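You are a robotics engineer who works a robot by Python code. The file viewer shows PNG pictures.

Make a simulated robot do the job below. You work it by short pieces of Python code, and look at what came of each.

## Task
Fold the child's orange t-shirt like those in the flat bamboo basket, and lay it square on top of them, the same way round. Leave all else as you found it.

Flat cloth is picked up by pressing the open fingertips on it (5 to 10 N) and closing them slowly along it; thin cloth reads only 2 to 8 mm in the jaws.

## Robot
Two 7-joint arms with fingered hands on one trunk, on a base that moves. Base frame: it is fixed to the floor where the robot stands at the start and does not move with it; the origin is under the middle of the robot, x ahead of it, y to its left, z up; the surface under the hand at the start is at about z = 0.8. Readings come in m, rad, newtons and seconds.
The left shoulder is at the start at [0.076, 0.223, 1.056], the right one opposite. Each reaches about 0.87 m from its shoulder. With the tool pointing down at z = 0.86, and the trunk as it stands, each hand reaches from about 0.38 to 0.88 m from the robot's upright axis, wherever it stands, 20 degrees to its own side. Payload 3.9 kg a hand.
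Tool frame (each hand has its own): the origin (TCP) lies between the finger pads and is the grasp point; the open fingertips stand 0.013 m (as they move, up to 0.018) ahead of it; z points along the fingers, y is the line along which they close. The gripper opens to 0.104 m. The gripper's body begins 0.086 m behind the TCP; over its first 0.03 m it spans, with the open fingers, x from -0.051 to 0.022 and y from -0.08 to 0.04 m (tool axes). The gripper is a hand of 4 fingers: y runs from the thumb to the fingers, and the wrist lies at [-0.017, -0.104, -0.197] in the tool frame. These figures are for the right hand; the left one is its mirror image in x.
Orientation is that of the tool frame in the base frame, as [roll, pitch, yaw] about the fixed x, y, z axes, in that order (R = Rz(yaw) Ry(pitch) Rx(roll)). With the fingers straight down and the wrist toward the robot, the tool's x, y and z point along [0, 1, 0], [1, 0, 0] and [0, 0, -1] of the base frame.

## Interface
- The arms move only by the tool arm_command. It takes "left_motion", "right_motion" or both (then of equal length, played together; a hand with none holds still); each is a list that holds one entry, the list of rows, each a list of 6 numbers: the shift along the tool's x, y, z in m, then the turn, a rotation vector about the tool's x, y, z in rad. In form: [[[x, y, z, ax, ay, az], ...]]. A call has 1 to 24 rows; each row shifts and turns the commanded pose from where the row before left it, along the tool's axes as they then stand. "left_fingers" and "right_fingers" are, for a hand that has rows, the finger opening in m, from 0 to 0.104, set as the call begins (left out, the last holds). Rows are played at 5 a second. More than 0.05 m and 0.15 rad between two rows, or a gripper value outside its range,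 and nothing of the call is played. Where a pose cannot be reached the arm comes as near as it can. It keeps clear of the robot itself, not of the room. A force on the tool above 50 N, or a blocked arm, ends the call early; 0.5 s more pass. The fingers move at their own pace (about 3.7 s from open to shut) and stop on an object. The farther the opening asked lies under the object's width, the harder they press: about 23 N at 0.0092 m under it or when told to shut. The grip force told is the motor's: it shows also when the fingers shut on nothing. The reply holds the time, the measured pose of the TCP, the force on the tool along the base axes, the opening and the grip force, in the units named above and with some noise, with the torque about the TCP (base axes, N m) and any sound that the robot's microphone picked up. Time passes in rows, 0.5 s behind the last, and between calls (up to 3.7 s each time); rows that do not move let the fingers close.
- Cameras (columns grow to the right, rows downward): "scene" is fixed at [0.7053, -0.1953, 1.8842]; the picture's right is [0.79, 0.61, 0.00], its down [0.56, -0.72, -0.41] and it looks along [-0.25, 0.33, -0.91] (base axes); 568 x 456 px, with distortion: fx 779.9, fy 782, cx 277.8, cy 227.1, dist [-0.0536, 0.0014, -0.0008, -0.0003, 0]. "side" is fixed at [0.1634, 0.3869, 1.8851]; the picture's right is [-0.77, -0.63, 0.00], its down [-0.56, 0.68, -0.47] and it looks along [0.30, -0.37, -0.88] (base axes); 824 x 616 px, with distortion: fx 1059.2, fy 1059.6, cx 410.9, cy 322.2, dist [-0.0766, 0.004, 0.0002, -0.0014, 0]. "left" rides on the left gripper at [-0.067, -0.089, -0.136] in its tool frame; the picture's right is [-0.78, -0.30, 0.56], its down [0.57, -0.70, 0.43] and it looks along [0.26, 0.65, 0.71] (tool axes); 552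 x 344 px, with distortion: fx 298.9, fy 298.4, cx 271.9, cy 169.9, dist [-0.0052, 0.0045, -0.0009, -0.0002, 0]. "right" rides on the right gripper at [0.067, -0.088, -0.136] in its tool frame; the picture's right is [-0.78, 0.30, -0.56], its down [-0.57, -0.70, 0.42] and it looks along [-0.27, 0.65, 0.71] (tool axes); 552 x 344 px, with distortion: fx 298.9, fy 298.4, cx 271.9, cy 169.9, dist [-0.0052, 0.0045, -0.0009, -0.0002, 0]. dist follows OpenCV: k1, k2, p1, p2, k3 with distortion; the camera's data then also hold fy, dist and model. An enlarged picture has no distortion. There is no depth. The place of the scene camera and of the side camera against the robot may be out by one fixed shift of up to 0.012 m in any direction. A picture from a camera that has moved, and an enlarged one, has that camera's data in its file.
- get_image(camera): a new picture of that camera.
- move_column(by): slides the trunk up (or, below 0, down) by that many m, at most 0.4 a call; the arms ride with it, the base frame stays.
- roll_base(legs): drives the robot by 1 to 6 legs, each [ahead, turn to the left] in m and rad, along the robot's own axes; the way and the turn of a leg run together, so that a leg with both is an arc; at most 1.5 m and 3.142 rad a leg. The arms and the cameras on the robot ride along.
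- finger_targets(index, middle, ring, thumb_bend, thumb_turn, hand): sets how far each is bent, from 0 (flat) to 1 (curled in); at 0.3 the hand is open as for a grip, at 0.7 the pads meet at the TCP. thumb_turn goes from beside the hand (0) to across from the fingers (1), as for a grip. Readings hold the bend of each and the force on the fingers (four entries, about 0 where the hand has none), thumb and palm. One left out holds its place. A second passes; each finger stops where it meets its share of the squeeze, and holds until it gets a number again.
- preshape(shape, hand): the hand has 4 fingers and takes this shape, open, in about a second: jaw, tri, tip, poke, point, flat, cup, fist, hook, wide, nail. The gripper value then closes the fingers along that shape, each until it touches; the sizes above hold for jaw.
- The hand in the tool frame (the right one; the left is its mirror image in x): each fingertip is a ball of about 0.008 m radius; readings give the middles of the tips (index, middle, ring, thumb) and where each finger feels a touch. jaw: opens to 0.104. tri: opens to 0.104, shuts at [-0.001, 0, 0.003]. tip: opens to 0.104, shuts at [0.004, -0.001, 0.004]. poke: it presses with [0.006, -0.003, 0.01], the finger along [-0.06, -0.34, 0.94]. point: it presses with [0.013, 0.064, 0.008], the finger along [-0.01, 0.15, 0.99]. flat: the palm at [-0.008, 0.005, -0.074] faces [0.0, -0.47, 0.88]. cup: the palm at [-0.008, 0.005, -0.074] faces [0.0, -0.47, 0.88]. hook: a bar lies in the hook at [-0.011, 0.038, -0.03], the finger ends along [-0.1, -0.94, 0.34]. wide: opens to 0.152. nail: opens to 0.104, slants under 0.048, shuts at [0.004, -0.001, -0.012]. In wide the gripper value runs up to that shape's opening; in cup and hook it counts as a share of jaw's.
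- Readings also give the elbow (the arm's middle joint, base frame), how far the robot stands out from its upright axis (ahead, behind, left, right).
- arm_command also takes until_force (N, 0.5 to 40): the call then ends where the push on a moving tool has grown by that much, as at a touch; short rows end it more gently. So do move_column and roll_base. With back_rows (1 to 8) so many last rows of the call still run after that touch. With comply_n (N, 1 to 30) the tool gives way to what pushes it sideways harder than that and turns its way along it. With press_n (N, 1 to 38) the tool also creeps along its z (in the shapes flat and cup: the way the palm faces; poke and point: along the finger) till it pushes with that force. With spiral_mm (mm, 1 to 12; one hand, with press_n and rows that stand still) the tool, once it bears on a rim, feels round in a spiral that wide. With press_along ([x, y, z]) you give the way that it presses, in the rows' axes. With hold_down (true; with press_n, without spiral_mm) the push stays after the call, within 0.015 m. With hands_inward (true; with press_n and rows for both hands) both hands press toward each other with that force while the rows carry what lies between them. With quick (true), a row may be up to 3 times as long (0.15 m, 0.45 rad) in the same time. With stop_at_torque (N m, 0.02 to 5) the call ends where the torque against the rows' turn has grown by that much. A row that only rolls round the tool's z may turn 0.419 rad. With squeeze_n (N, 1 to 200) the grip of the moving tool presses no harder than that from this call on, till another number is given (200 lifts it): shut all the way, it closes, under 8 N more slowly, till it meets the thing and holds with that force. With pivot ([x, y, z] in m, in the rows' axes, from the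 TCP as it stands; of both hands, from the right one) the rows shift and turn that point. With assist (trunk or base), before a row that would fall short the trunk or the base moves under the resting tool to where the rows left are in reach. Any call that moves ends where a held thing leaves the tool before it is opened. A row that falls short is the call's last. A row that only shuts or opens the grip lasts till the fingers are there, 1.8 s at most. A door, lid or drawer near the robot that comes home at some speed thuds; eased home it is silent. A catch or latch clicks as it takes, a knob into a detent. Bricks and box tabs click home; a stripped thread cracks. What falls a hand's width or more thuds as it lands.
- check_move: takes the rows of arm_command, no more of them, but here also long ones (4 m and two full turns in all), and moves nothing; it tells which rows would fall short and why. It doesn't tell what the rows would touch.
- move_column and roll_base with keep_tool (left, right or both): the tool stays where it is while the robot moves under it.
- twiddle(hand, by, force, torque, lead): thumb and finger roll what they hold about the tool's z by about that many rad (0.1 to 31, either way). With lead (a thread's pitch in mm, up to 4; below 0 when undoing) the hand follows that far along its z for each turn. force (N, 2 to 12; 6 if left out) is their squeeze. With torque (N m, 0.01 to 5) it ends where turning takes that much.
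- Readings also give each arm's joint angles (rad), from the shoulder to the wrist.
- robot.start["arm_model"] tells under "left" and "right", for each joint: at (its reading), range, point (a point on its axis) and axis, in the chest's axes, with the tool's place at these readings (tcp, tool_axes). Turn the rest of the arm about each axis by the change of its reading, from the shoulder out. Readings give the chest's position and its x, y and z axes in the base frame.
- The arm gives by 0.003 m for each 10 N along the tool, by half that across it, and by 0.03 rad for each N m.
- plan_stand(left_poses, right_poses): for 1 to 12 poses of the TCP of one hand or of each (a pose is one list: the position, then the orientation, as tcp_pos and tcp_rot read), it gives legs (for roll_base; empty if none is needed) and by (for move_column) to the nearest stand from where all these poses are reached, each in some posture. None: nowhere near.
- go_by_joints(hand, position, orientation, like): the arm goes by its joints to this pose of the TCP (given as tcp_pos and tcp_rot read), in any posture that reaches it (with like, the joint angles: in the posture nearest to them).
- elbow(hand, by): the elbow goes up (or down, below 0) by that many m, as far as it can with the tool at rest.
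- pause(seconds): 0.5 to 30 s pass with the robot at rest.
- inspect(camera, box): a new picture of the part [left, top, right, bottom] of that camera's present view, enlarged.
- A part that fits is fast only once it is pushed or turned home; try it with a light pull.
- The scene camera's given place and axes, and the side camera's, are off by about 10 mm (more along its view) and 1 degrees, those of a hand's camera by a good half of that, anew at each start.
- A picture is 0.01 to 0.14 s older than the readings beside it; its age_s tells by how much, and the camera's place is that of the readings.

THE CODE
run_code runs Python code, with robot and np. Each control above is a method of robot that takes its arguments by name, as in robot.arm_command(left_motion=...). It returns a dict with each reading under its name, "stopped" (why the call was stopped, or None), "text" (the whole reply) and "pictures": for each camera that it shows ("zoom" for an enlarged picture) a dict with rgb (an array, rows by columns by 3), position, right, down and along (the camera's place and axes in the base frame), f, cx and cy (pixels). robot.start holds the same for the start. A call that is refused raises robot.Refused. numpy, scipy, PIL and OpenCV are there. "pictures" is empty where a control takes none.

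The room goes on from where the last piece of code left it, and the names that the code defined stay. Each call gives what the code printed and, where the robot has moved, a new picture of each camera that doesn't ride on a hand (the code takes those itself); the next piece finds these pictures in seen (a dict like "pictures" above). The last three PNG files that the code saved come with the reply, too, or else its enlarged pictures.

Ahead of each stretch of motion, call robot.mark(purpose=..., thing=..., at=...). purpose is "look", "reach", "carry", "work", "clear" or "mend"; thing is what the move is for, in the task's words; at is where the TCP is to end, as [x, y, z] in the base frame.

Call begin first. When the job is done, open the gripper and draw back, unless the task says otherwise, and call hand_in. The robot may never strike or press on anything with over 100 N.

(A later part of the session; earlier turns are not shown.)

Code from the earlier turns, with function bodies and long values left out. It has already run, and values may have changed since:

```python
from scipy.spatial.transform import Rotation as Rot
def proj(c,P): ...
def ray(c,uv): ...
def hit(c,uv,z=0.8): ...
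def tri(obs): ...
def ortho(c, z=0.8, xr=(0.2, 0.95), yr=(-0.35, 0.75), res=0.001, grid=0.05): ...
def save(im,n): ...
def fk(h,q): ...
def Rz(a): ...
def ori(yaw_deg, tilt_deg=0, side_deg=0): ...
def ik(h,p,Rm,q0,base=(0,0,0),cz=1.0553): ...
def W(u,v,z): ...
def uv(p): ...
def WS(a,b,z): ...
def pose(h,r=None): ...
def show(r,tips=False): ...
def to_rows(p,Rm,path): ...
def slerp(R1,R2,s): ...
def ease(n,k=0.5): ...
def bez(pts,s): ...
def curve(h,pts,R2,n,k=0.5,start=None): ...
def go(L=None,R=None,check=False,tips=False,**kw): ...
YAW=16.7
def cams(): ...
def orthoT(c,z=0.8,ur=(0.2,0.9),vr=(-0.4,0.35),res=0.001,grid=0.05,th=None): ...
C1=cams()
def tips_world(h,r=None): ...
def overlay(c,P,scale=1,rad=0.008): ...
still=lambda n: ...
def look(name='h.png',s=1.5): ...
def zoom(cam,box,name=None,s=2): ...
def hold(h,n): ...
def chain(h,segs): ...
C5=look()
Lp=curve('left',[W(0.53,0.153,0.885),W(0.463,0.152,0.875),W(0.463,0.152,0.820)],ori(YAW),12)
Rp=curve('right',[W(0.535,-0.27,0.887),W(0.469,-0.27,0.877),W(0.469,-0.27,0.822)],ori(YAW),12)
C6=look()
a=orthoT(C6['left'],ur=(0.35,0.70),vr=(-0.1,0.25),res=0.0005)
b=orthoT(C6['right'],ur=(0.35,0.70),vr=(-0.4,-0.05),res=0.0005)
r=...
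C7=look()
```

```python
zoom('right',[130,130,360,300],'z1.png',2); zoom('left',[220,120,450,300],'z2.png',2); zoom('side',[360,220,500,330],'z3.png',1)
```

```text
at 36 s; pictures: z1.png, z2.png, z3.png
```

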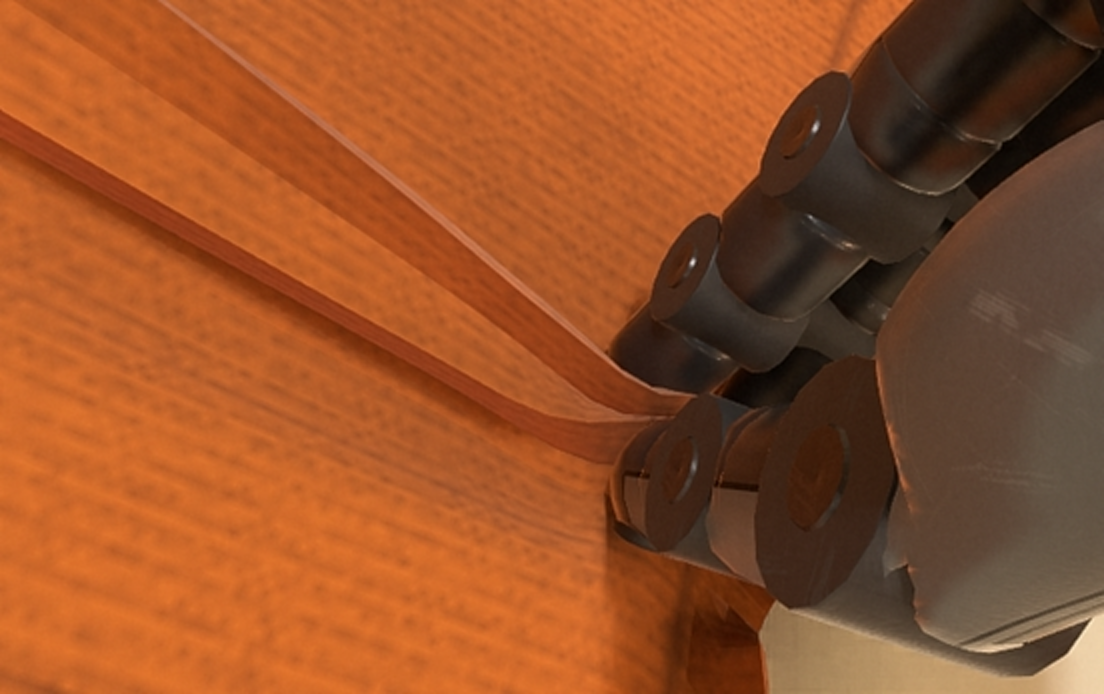

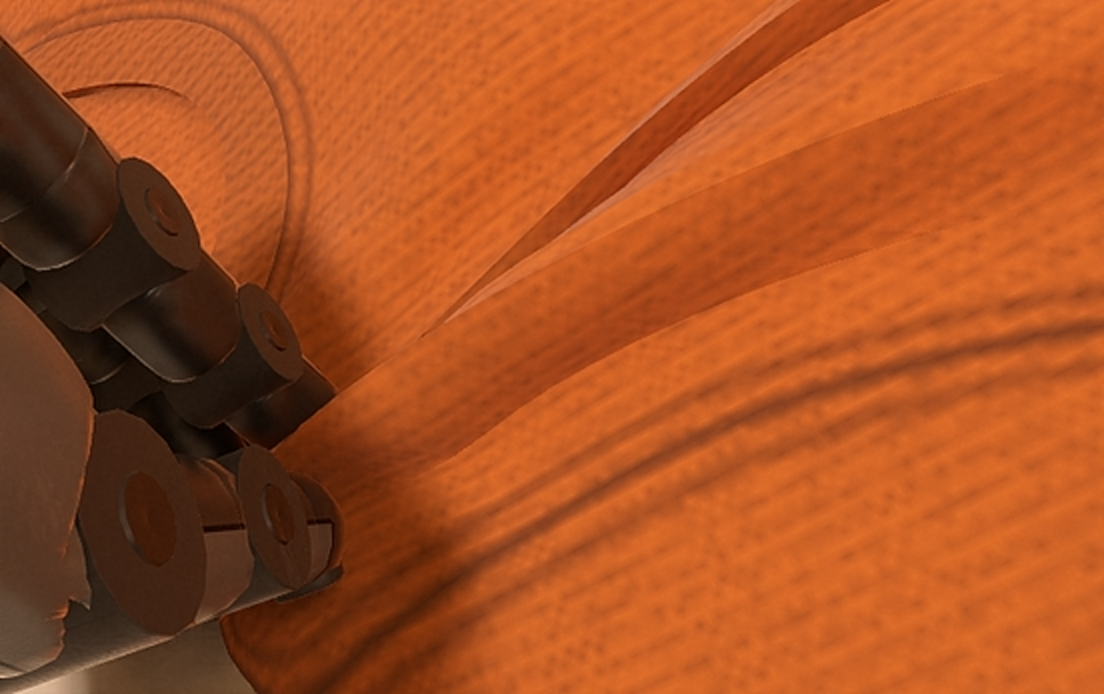

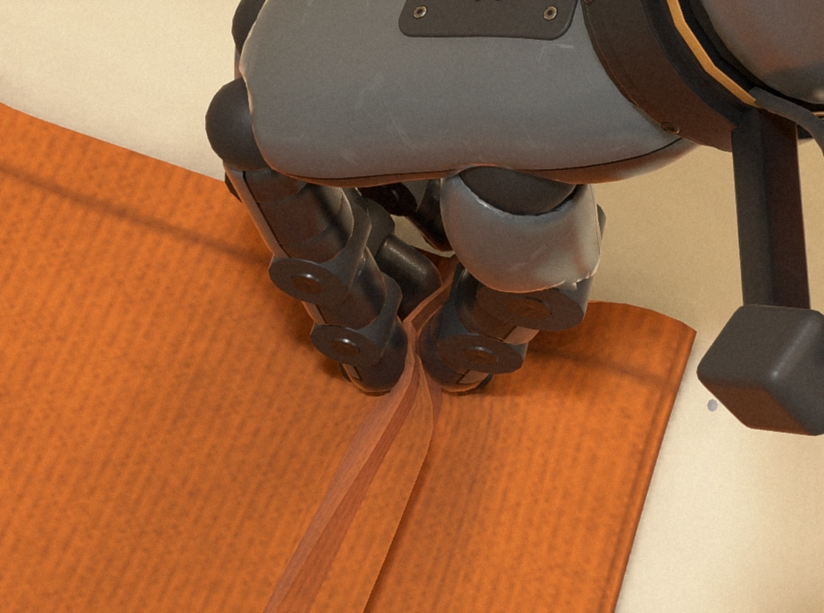

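```python
robot.mark(purpose='work',thing="child's orange t-shirt (lift near fold line)",at=[float(x) for x in W(0.627,0.152,0.997)])
Lp=curve('left',[W(0.505,0.152,0.87),W(0.575,0.152,0.96),W(0.627,0.152,0.997)],ori(YAW),18)
Rp=curve('right',[W(0.511,-0.269,0.871),W(0.581,-0.269,0.958),W(0.633,-0.269,0.992)],ori(YAW),18)
r=go(Lp,Rp,tips=True)
C8=look()
zoom('side',[130,130,480,480],'z3.png',1);
```

```text
t 40.1 stopped None base [-0.071, -0.0106, 0.287] chest [-0.0672, -0.0097, 1.1594]
  left uvz [0.6296 0.1524 0.9927] rot [3.142 0.    1.862] F [0.0, -0.9, -0.6] w 0.0 g 22.7 ff [0.0, 0.0, 0.0, 0.0, 0.0, 0.0] elbow [0.26 0.34 1.04]
    tips [[-0.0066, 0.0036, 0.004], [0.0109, 0.0054, 0.0045], [0.0299, 0.0016, 0.0006], [0.0011, -0.0121, 0.0036]] q [0.902, 0.565, -0.545, 1.587, 0.552, -1.531, 0.719]
  right uvz [ 0.634  -0.2697  0.9877] rot [3.142 0.002 1.866] F [-0.4, 0.9, -0.4] w 0.0 g 23.3 ff [0.0, 0.0, 0.0, 0.0, 0.1, 0.1] elbow [ 0.21 -0.43  1.17]
    tips [[0.0066, 0.0015, 0.0034], [-0.0111, 0.0035, 0.0037], [-0.0291, 0.0001, 0.0003], [-0.0012, -0.0123, 0.0035]] q [1.168, 1.21, -1.114, 1.641, 1.126, -1.044, 0.796]
at 41 s; pictures: scene, side, h.png, z3.png
```

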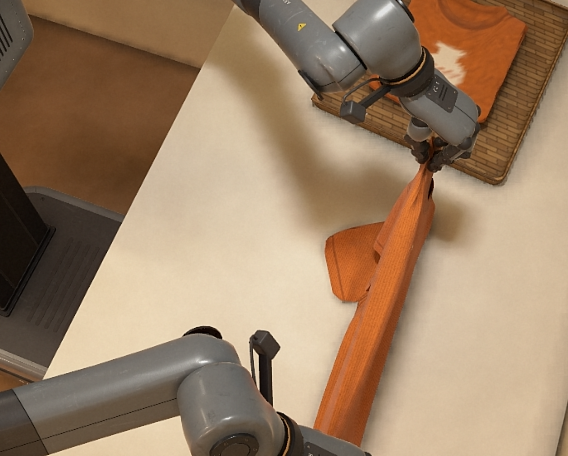

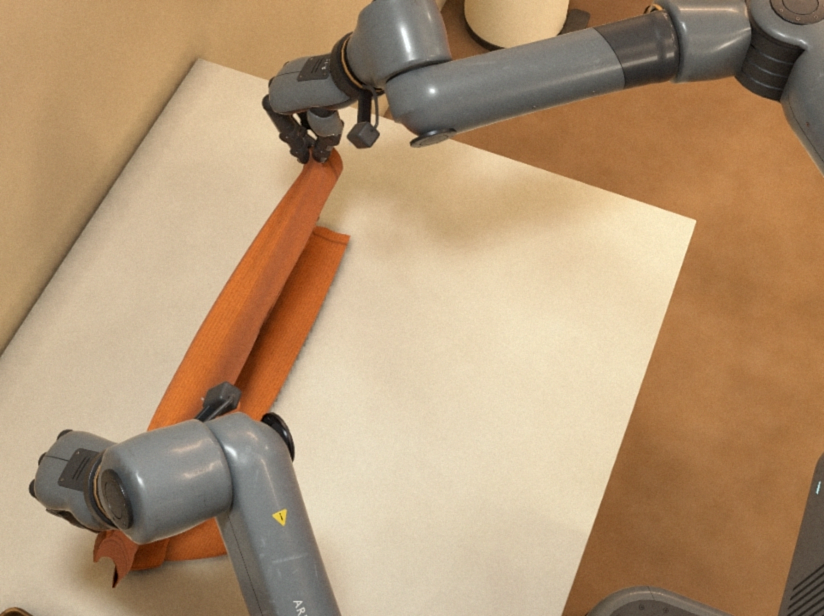

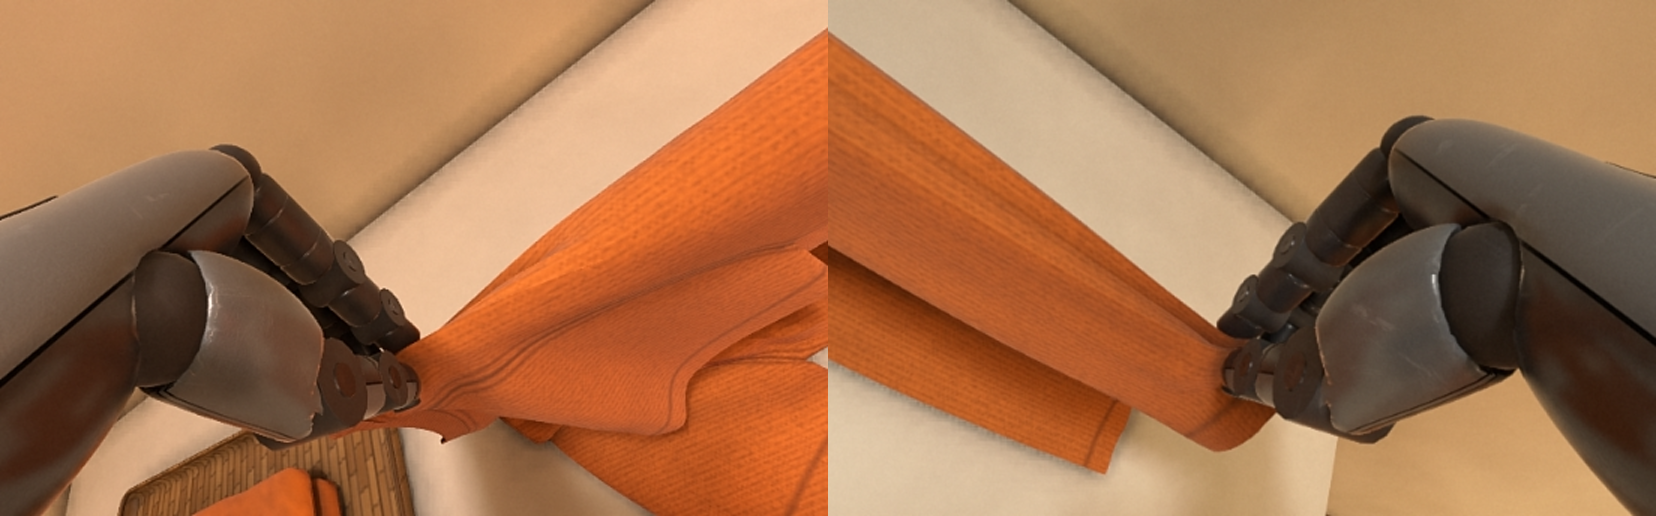

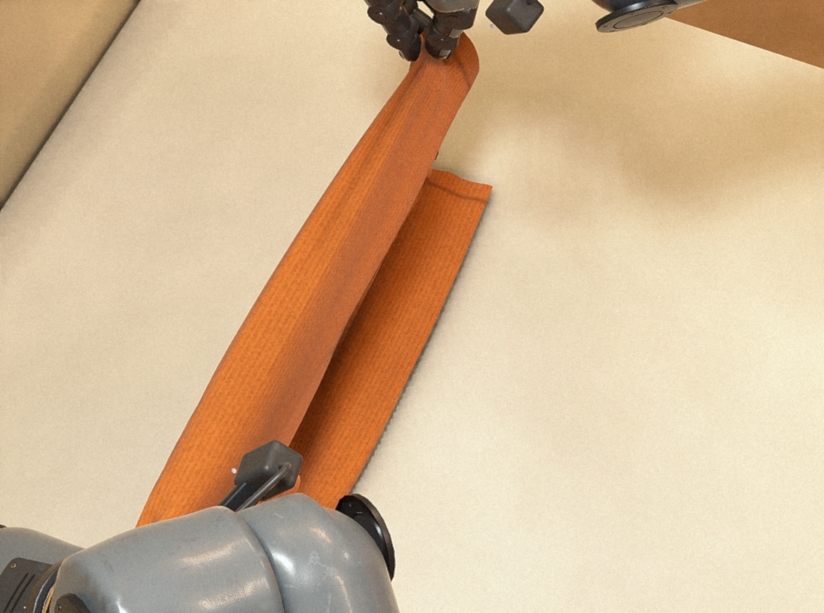

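```python
za=zoom('scene',[310,180,450,330],'z1.png',2); zb=zoom('left',[300,130,552,344],'z2.png',2)
save(np.hstack([orthoT(C8['scene']),orthoT(C8['side'])]),'o2.png')
print(za['rgb'].shape,zb['rgb'].shape)
```

```text
(453, 568, 3) (347, 552, 3)
at 41 s; pictures: z1.png, z2.png, o2.png
```

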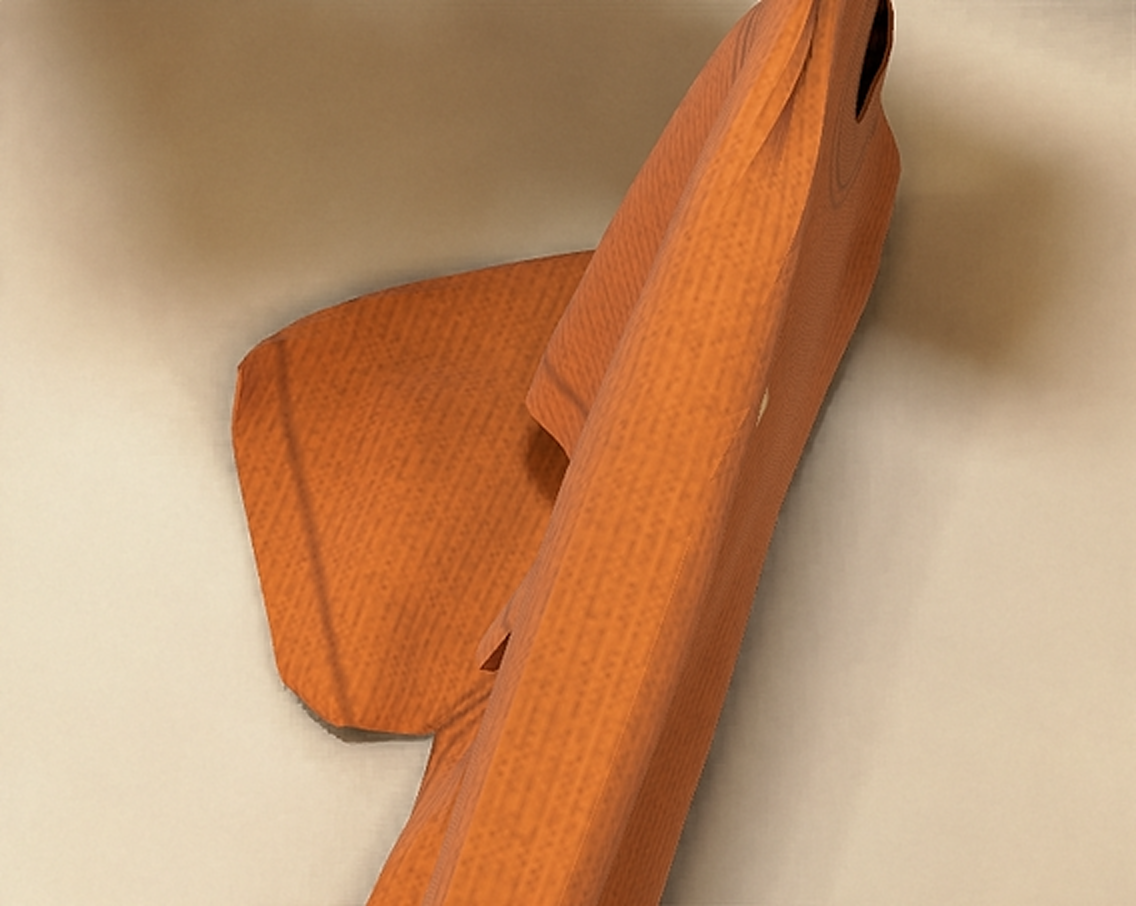

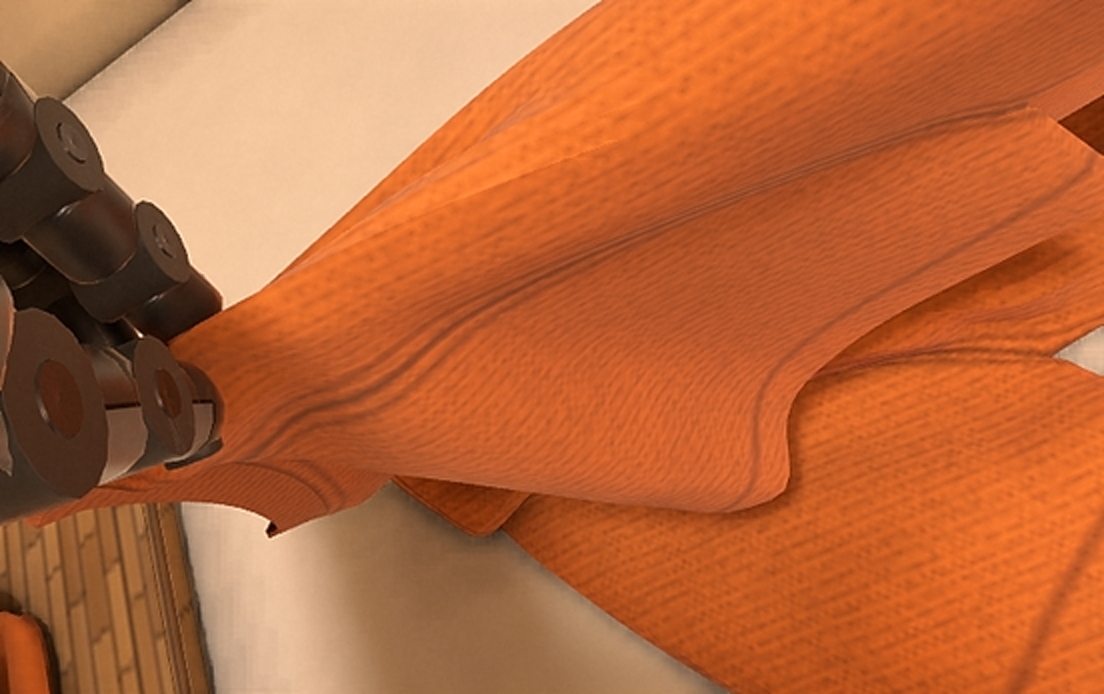

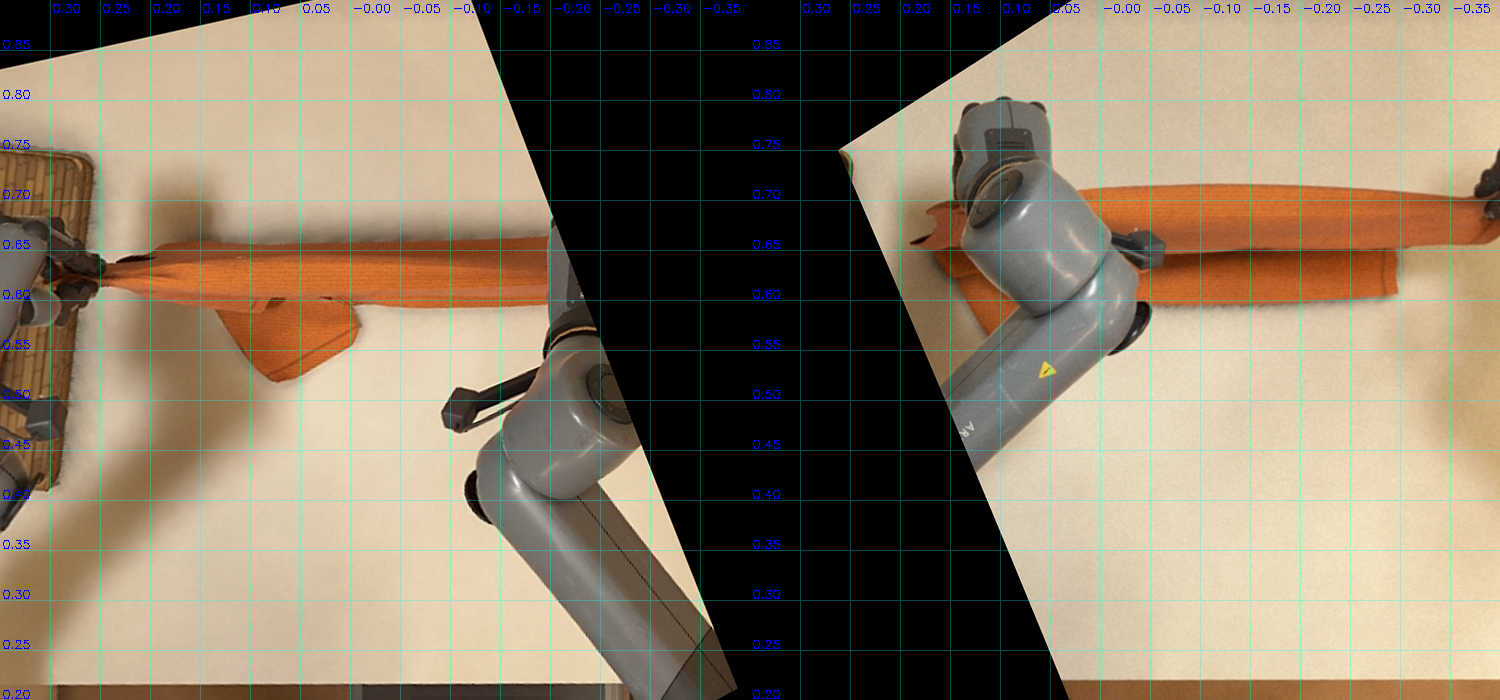

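```python
# hand cameras: correct by the fingertip offsets seen before
def fixc(c,h):
    c=dict(c); du,dv={'left':(-9.5,5.0),'right':(5.5,-2.5)}[h]
    d=0.165/298.9
    c['position']=c['position']-0.6*d*(du*c['right']+dv*c['down'])
    Rc=Rot.from_rotvec(0.4*(-du*c['down']+dv*c['right'])/298.9).as_matrix()
    for k in ('right','down','along'): c[k]=Rc@c[k]
    return c
print(proj(fixc(C1['left'],'left'),W(0.642,0.15,0.847))-proj(C1['left'],W(0.642,0.15,0.847)))
zl=fixc(zb,'left')
for n,a,b in (('tip',(527,403),(785,490)),('tip2',(535,375),(735,512)),('armpit1',(433,737),(1055,357)),('lowcorner',(480,668),(1104,160))):
    p,e=tri([(za,np.array(a)/2),(zl,np.array(b)/2)]); print(n,uv(p),np.round(e,4))
a=orthoT(fixc(C8['left'],'left'),z=0.805,ur=(0.45,0.70),vr=(-0.1,0.25),res=0.0005); b=orthoT(za,z=0.805,ur=(0.45,0.70),vr=(-0.1,0.25),res=0.0005)
save(np.hstack([a,b]),'o.png')
zoom('scene',[315,215,385,315],'z1.png',2);
```

```text
[-9.2366  4.9104]
tip [0.5902 0.0792 0.8225] [0.0006 0.0006]
tip2 [0.591  0.0924 0.8125] [0.0024 0.0024]
armpit1 [0.5953 0.0019 0.7868] [0.0003 0.0003]
lowcorner [ 0.6046 -0.0109  0.8803] [0.0031 0.0031]
at 41 s; pictures: o.png, z1.png
```

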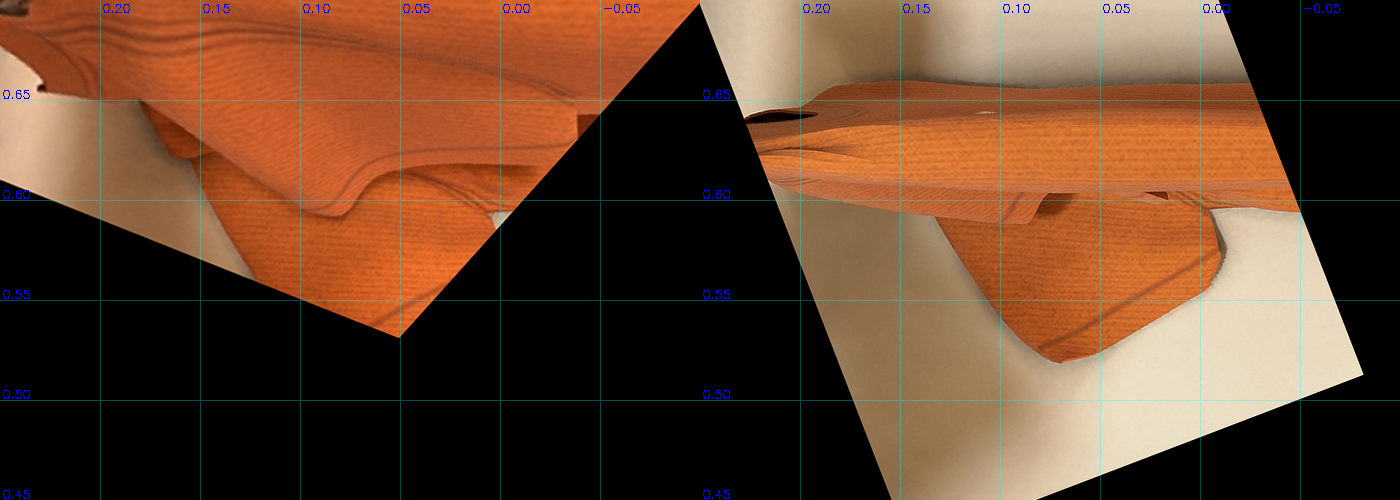

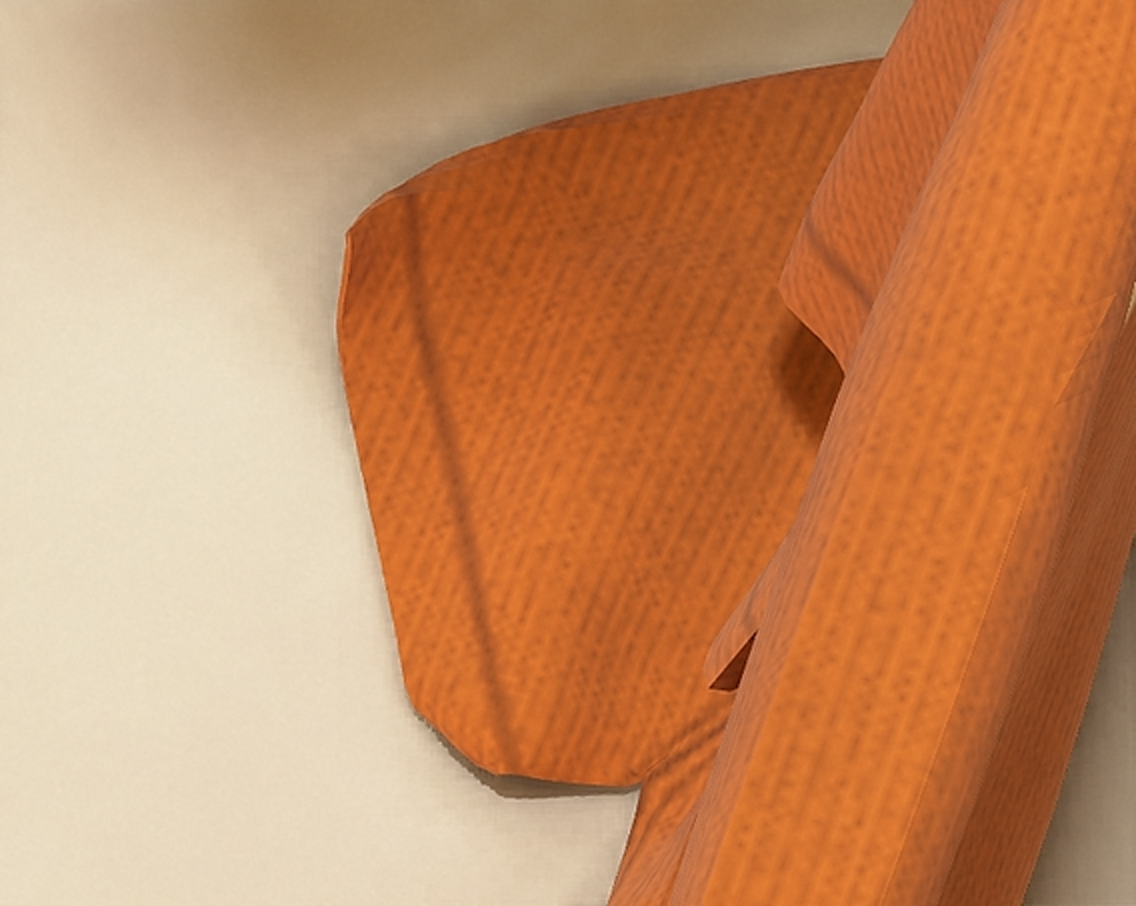

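```python
robot.mark(purpose='work',thing="child's orange t-shirt (lift near fold line)",at=[float(x) for x in W(0.655,0.151,1.018)])
Lp=curve('left',[W(0.655,0.1515,1.018)],ori(YAW),5)
Rp=curve('right',[W(0.66,-0.269,0.995)],ori(YAW),5)
r=go(Lp,Rp,tips=True)
C9=look()
za=zoom('scene',[320,180,460,330],'z1.png',2)
save(np.hstack([orthoT(C9['scene']),orthoT(C9['side'])]),'o2.png')
```

```text
t 42.7 stopped None base [-0.071, -0.0106, 0.287] chest [-0.0671, -0.0097, 1.1594]
  left uvz [0.6547 0.1517 1.0171] rot [ 3.142 -0.002  1.862] F [-0.1, -0.9, -0.4] w 0.0 g 22.6 ff [0.1, 0.1, 0.1, 0.1, 0.1, 0.1] elbow [0.27 0.32 1.06]
    tips [[-0.0066, 0.0036, 0.004], [0.0109, 0.0054, 0.0045], [0.0299, 0.0016, 0.0006], [0.0011, -0.0121, 0.0036]] q [1.007, 0.541, -0.545, 1.454, 0.583, -1.518, 0.677]
  right uvz [ 0.6603 -0.2692  0.9939] rot [-3.138  0.     1.857] F [-0.3, 0.8, -0.3] w 0.0 g 22.8 ff [0.0, 0.0, 0.0, 0.0, 0.0, 0.0] elbow [ 0.23 -0.41  1.17]
    tips [[0.0066, 0.0015, 0.0034], [-0.0111, 0.0035, 0.0037], [-0.0291, 0.0001, 0.0003], [-0.0012, -0.0123, 0.0035]] q [1.213, 1.124, -1.115, 1.501, 1.145, -1.056, 0.737]
at 43 s; pictures: scene, side, h.png, z1.png, o2.png
```

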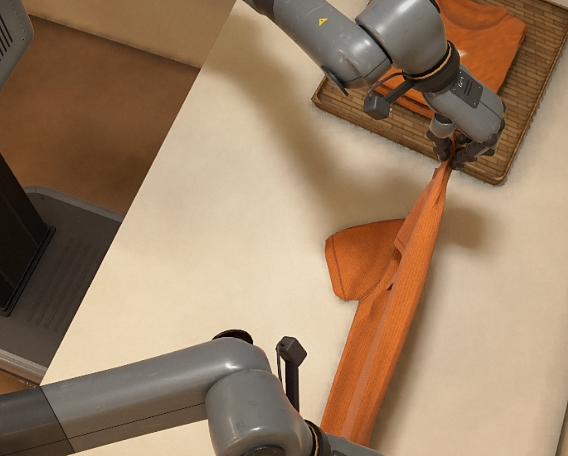

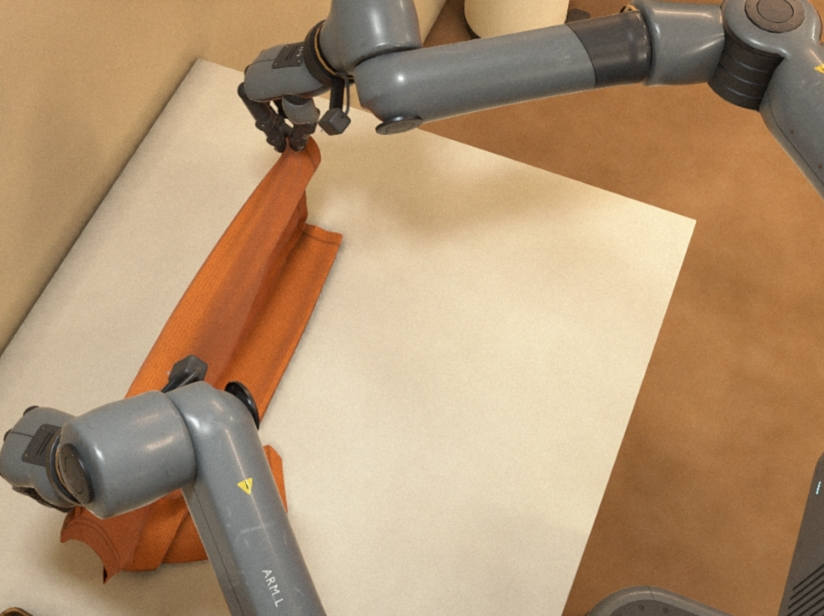

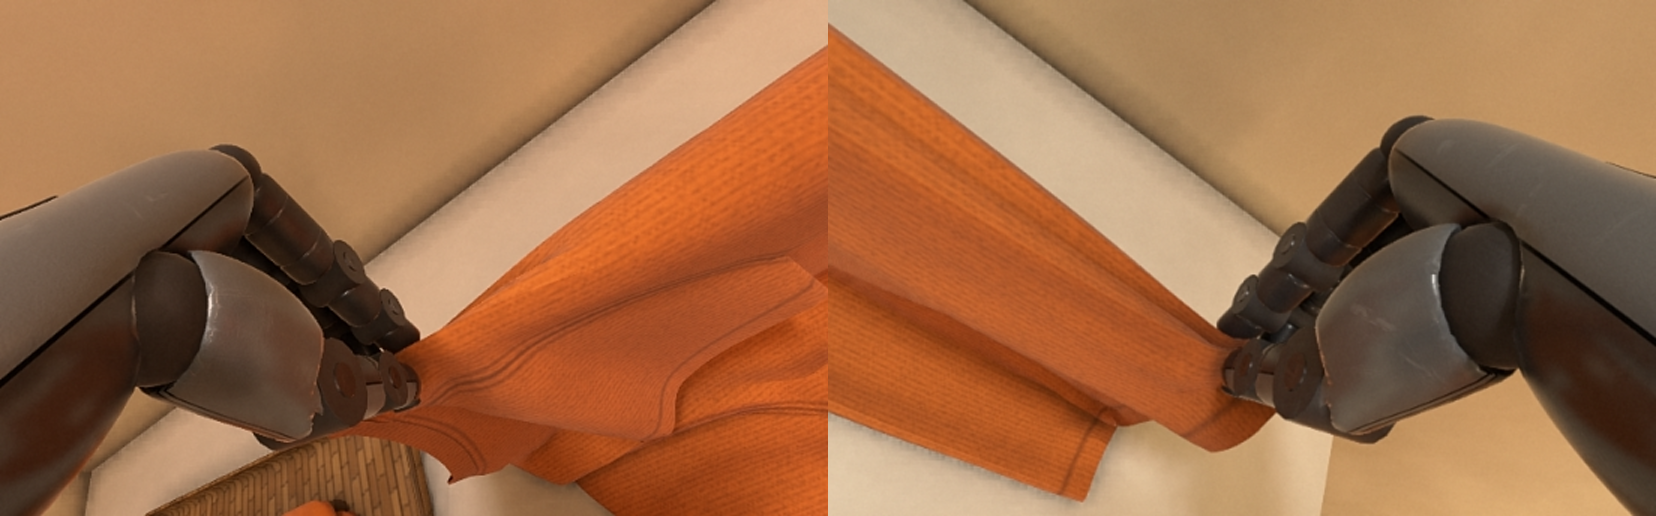

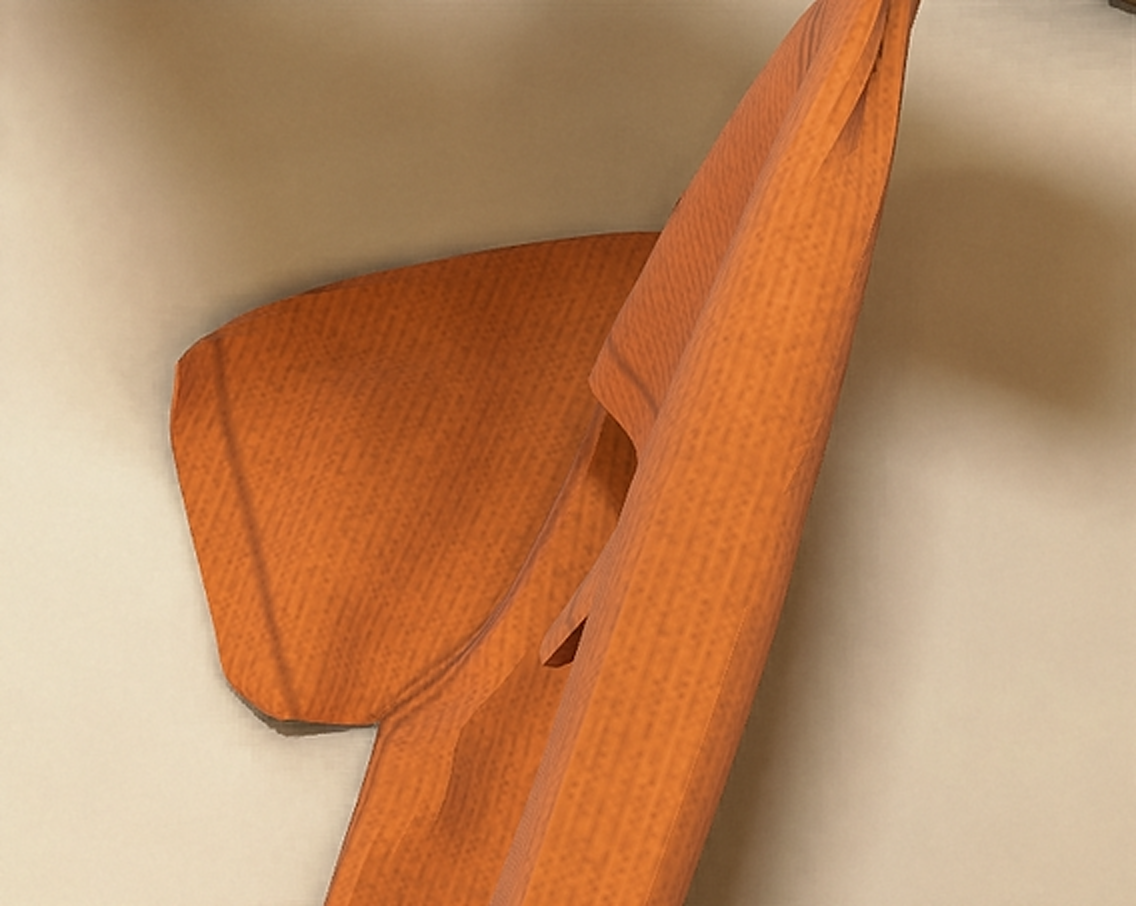

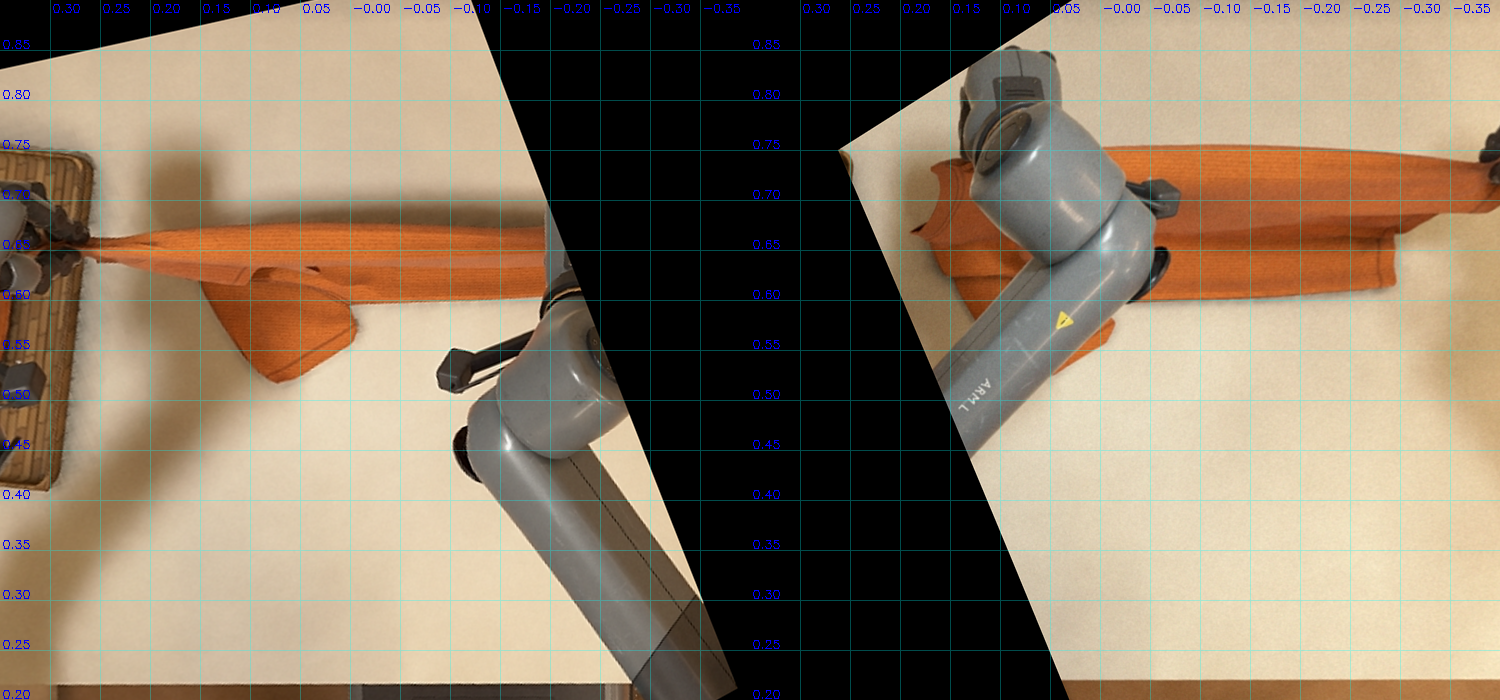

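```python
zb=zoom('left',[300,130,552,344],'z2.png',2); zl=fixc(zb,'left')
zoom('right',[0,150,300,344],'z3.png',2)
p,e=tri([(za,np.array((590,382))/2),(fixc(C9['left'],'left'),np.array((671,432))/1.5)]); print(uv(p),e)
p,e=tri([(za,np.array((597,355))/2),(fixc(C9['left'],'left'),np.array((648,441))/1.5)]); print(uv(p),e)
```

```text
[0.6156 0.0867 0.8405] [0.000698096138400279, 0.0006980961384006987]
[0.6168 0.1002 0.829 ] [0.0012967684011708663, 0.0012967684011709456]
at 43 s; pictures: z2.png, z3.png
```

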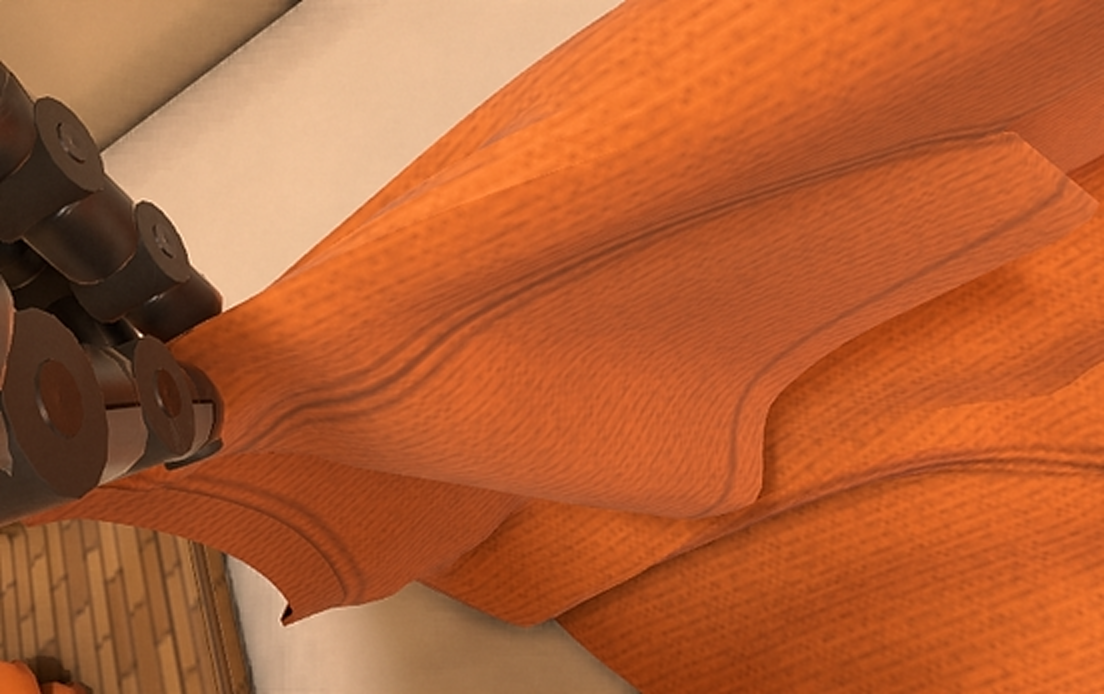

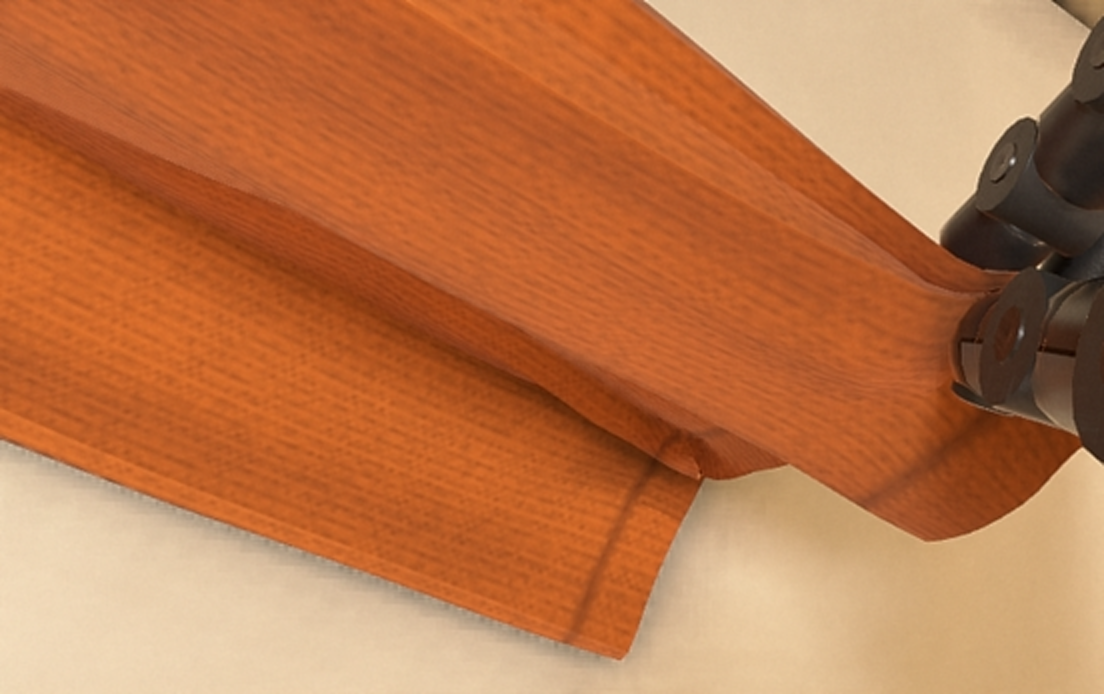

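```python
from scipy.interpolate import PchipInterpolator
def spline(h,pts,R2,n,k=0.3,start=None,rs=None):
    p,Rm=start or pose(h); P=np.array([p]+list(pts))
    d=np.r_[0,np.cumsum(np.linalg.norm(np.diff(P,axis=0),axis=1))]; d/=d[-1]
    f=PchipInterpolator(d,P)
    return [(f(s),slerp(Rm,R2,s if rs is None else rs(s))) for s in ease(n,k)]
robot.mark(purpose='work',thing="child's orange t-shirt (fold near side under)",at=[float(x) for x in W(0.495,0.152,0.828)])
Lp=spline('left',[W(0.645,0.1515,0.998),W(0.605,0.152,0.968),W(0.55,0.152,0.882),W(0.497,0.152,0.828)],ori(YAW,25),22)
Rp=spline('right',[W(0.652,-0.269,0.982),W(0.616,-0.269,0.955),W(0.562,-0.269,0.880),W(0.508,-0.269,0.828)],ori(YAW,25),22)
c=go(Lp,Rp,check=True)
if 'every row is in reach' in c['text']:
    r=go(Lp,Rp,tips=True)
    C10=look()
    save(np.hstack([orthoT(C10['scene'],z=0.812),orthoT(C10['side'],z=0.812)]),'o2.png')
```

```text
every row is in reach
left fingertips at the last pose, as now bent (base frame): [[0.438, 0.283, 0.827], [0.434, 0.301, 0.828], [0.425, 0.316, 0.829], [0.422, 0.286, 0.82]]
right fingertips at the last pose, as now bent (base frame): [[0.566, -0.104, 0.826], [0.572, -0.121, 0.826], [0.573, -0.139, 0.828], [0.556, -0.116, 0.821]]
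t 48.1 stopped None base [-0.071, -0.0106, 0.287] chest [-0.0675, -0.0097, 1.1561]
  left uvz [0.496  0.1516 0.8296] rot [2.709 0.002 1.865] F [0.0, -0.6, 0.6] w 0.0 g 23.1 ff [0.0, 0.0, 0.0, 0.0, 0.0, 0.0] elbow [0.06 0.4  0.92]
    tips [[-0.0066, 0.0036, 0.004], [0.0114, 0.0056, 0.004], [0.0299, 0.0016, 0.0006], [0.0011, -0.0123, 0.0042]] q [0.126, 0.672, -0.731, 2.028, -0.363, -1.004, 1.152]
  right uvz [ 0.5077 -0.2685  0.8286] rot [ 2.707 -0.002  1.863] F [-0.2, 0.9, 0.0] w 0.0 g 23.1 ff [0.1, 0.0, 0.0, 0.1, 0.0, 0.0] elbow [ 0.08 -0.49  1.09]
    tips [[0.0066, 0.0015, 0.0034], [-0.0111, 0.0043, 0.0052], [-0.0291, 0.0001, 0.0003], [-0.0023, -0.0116, 0.0037]] q [0.34, 1.367, -1.005, 2.0, -0.326, -0.684, 1.792]
at 48 s; pictures: scene, side, h.png, o2.png
```

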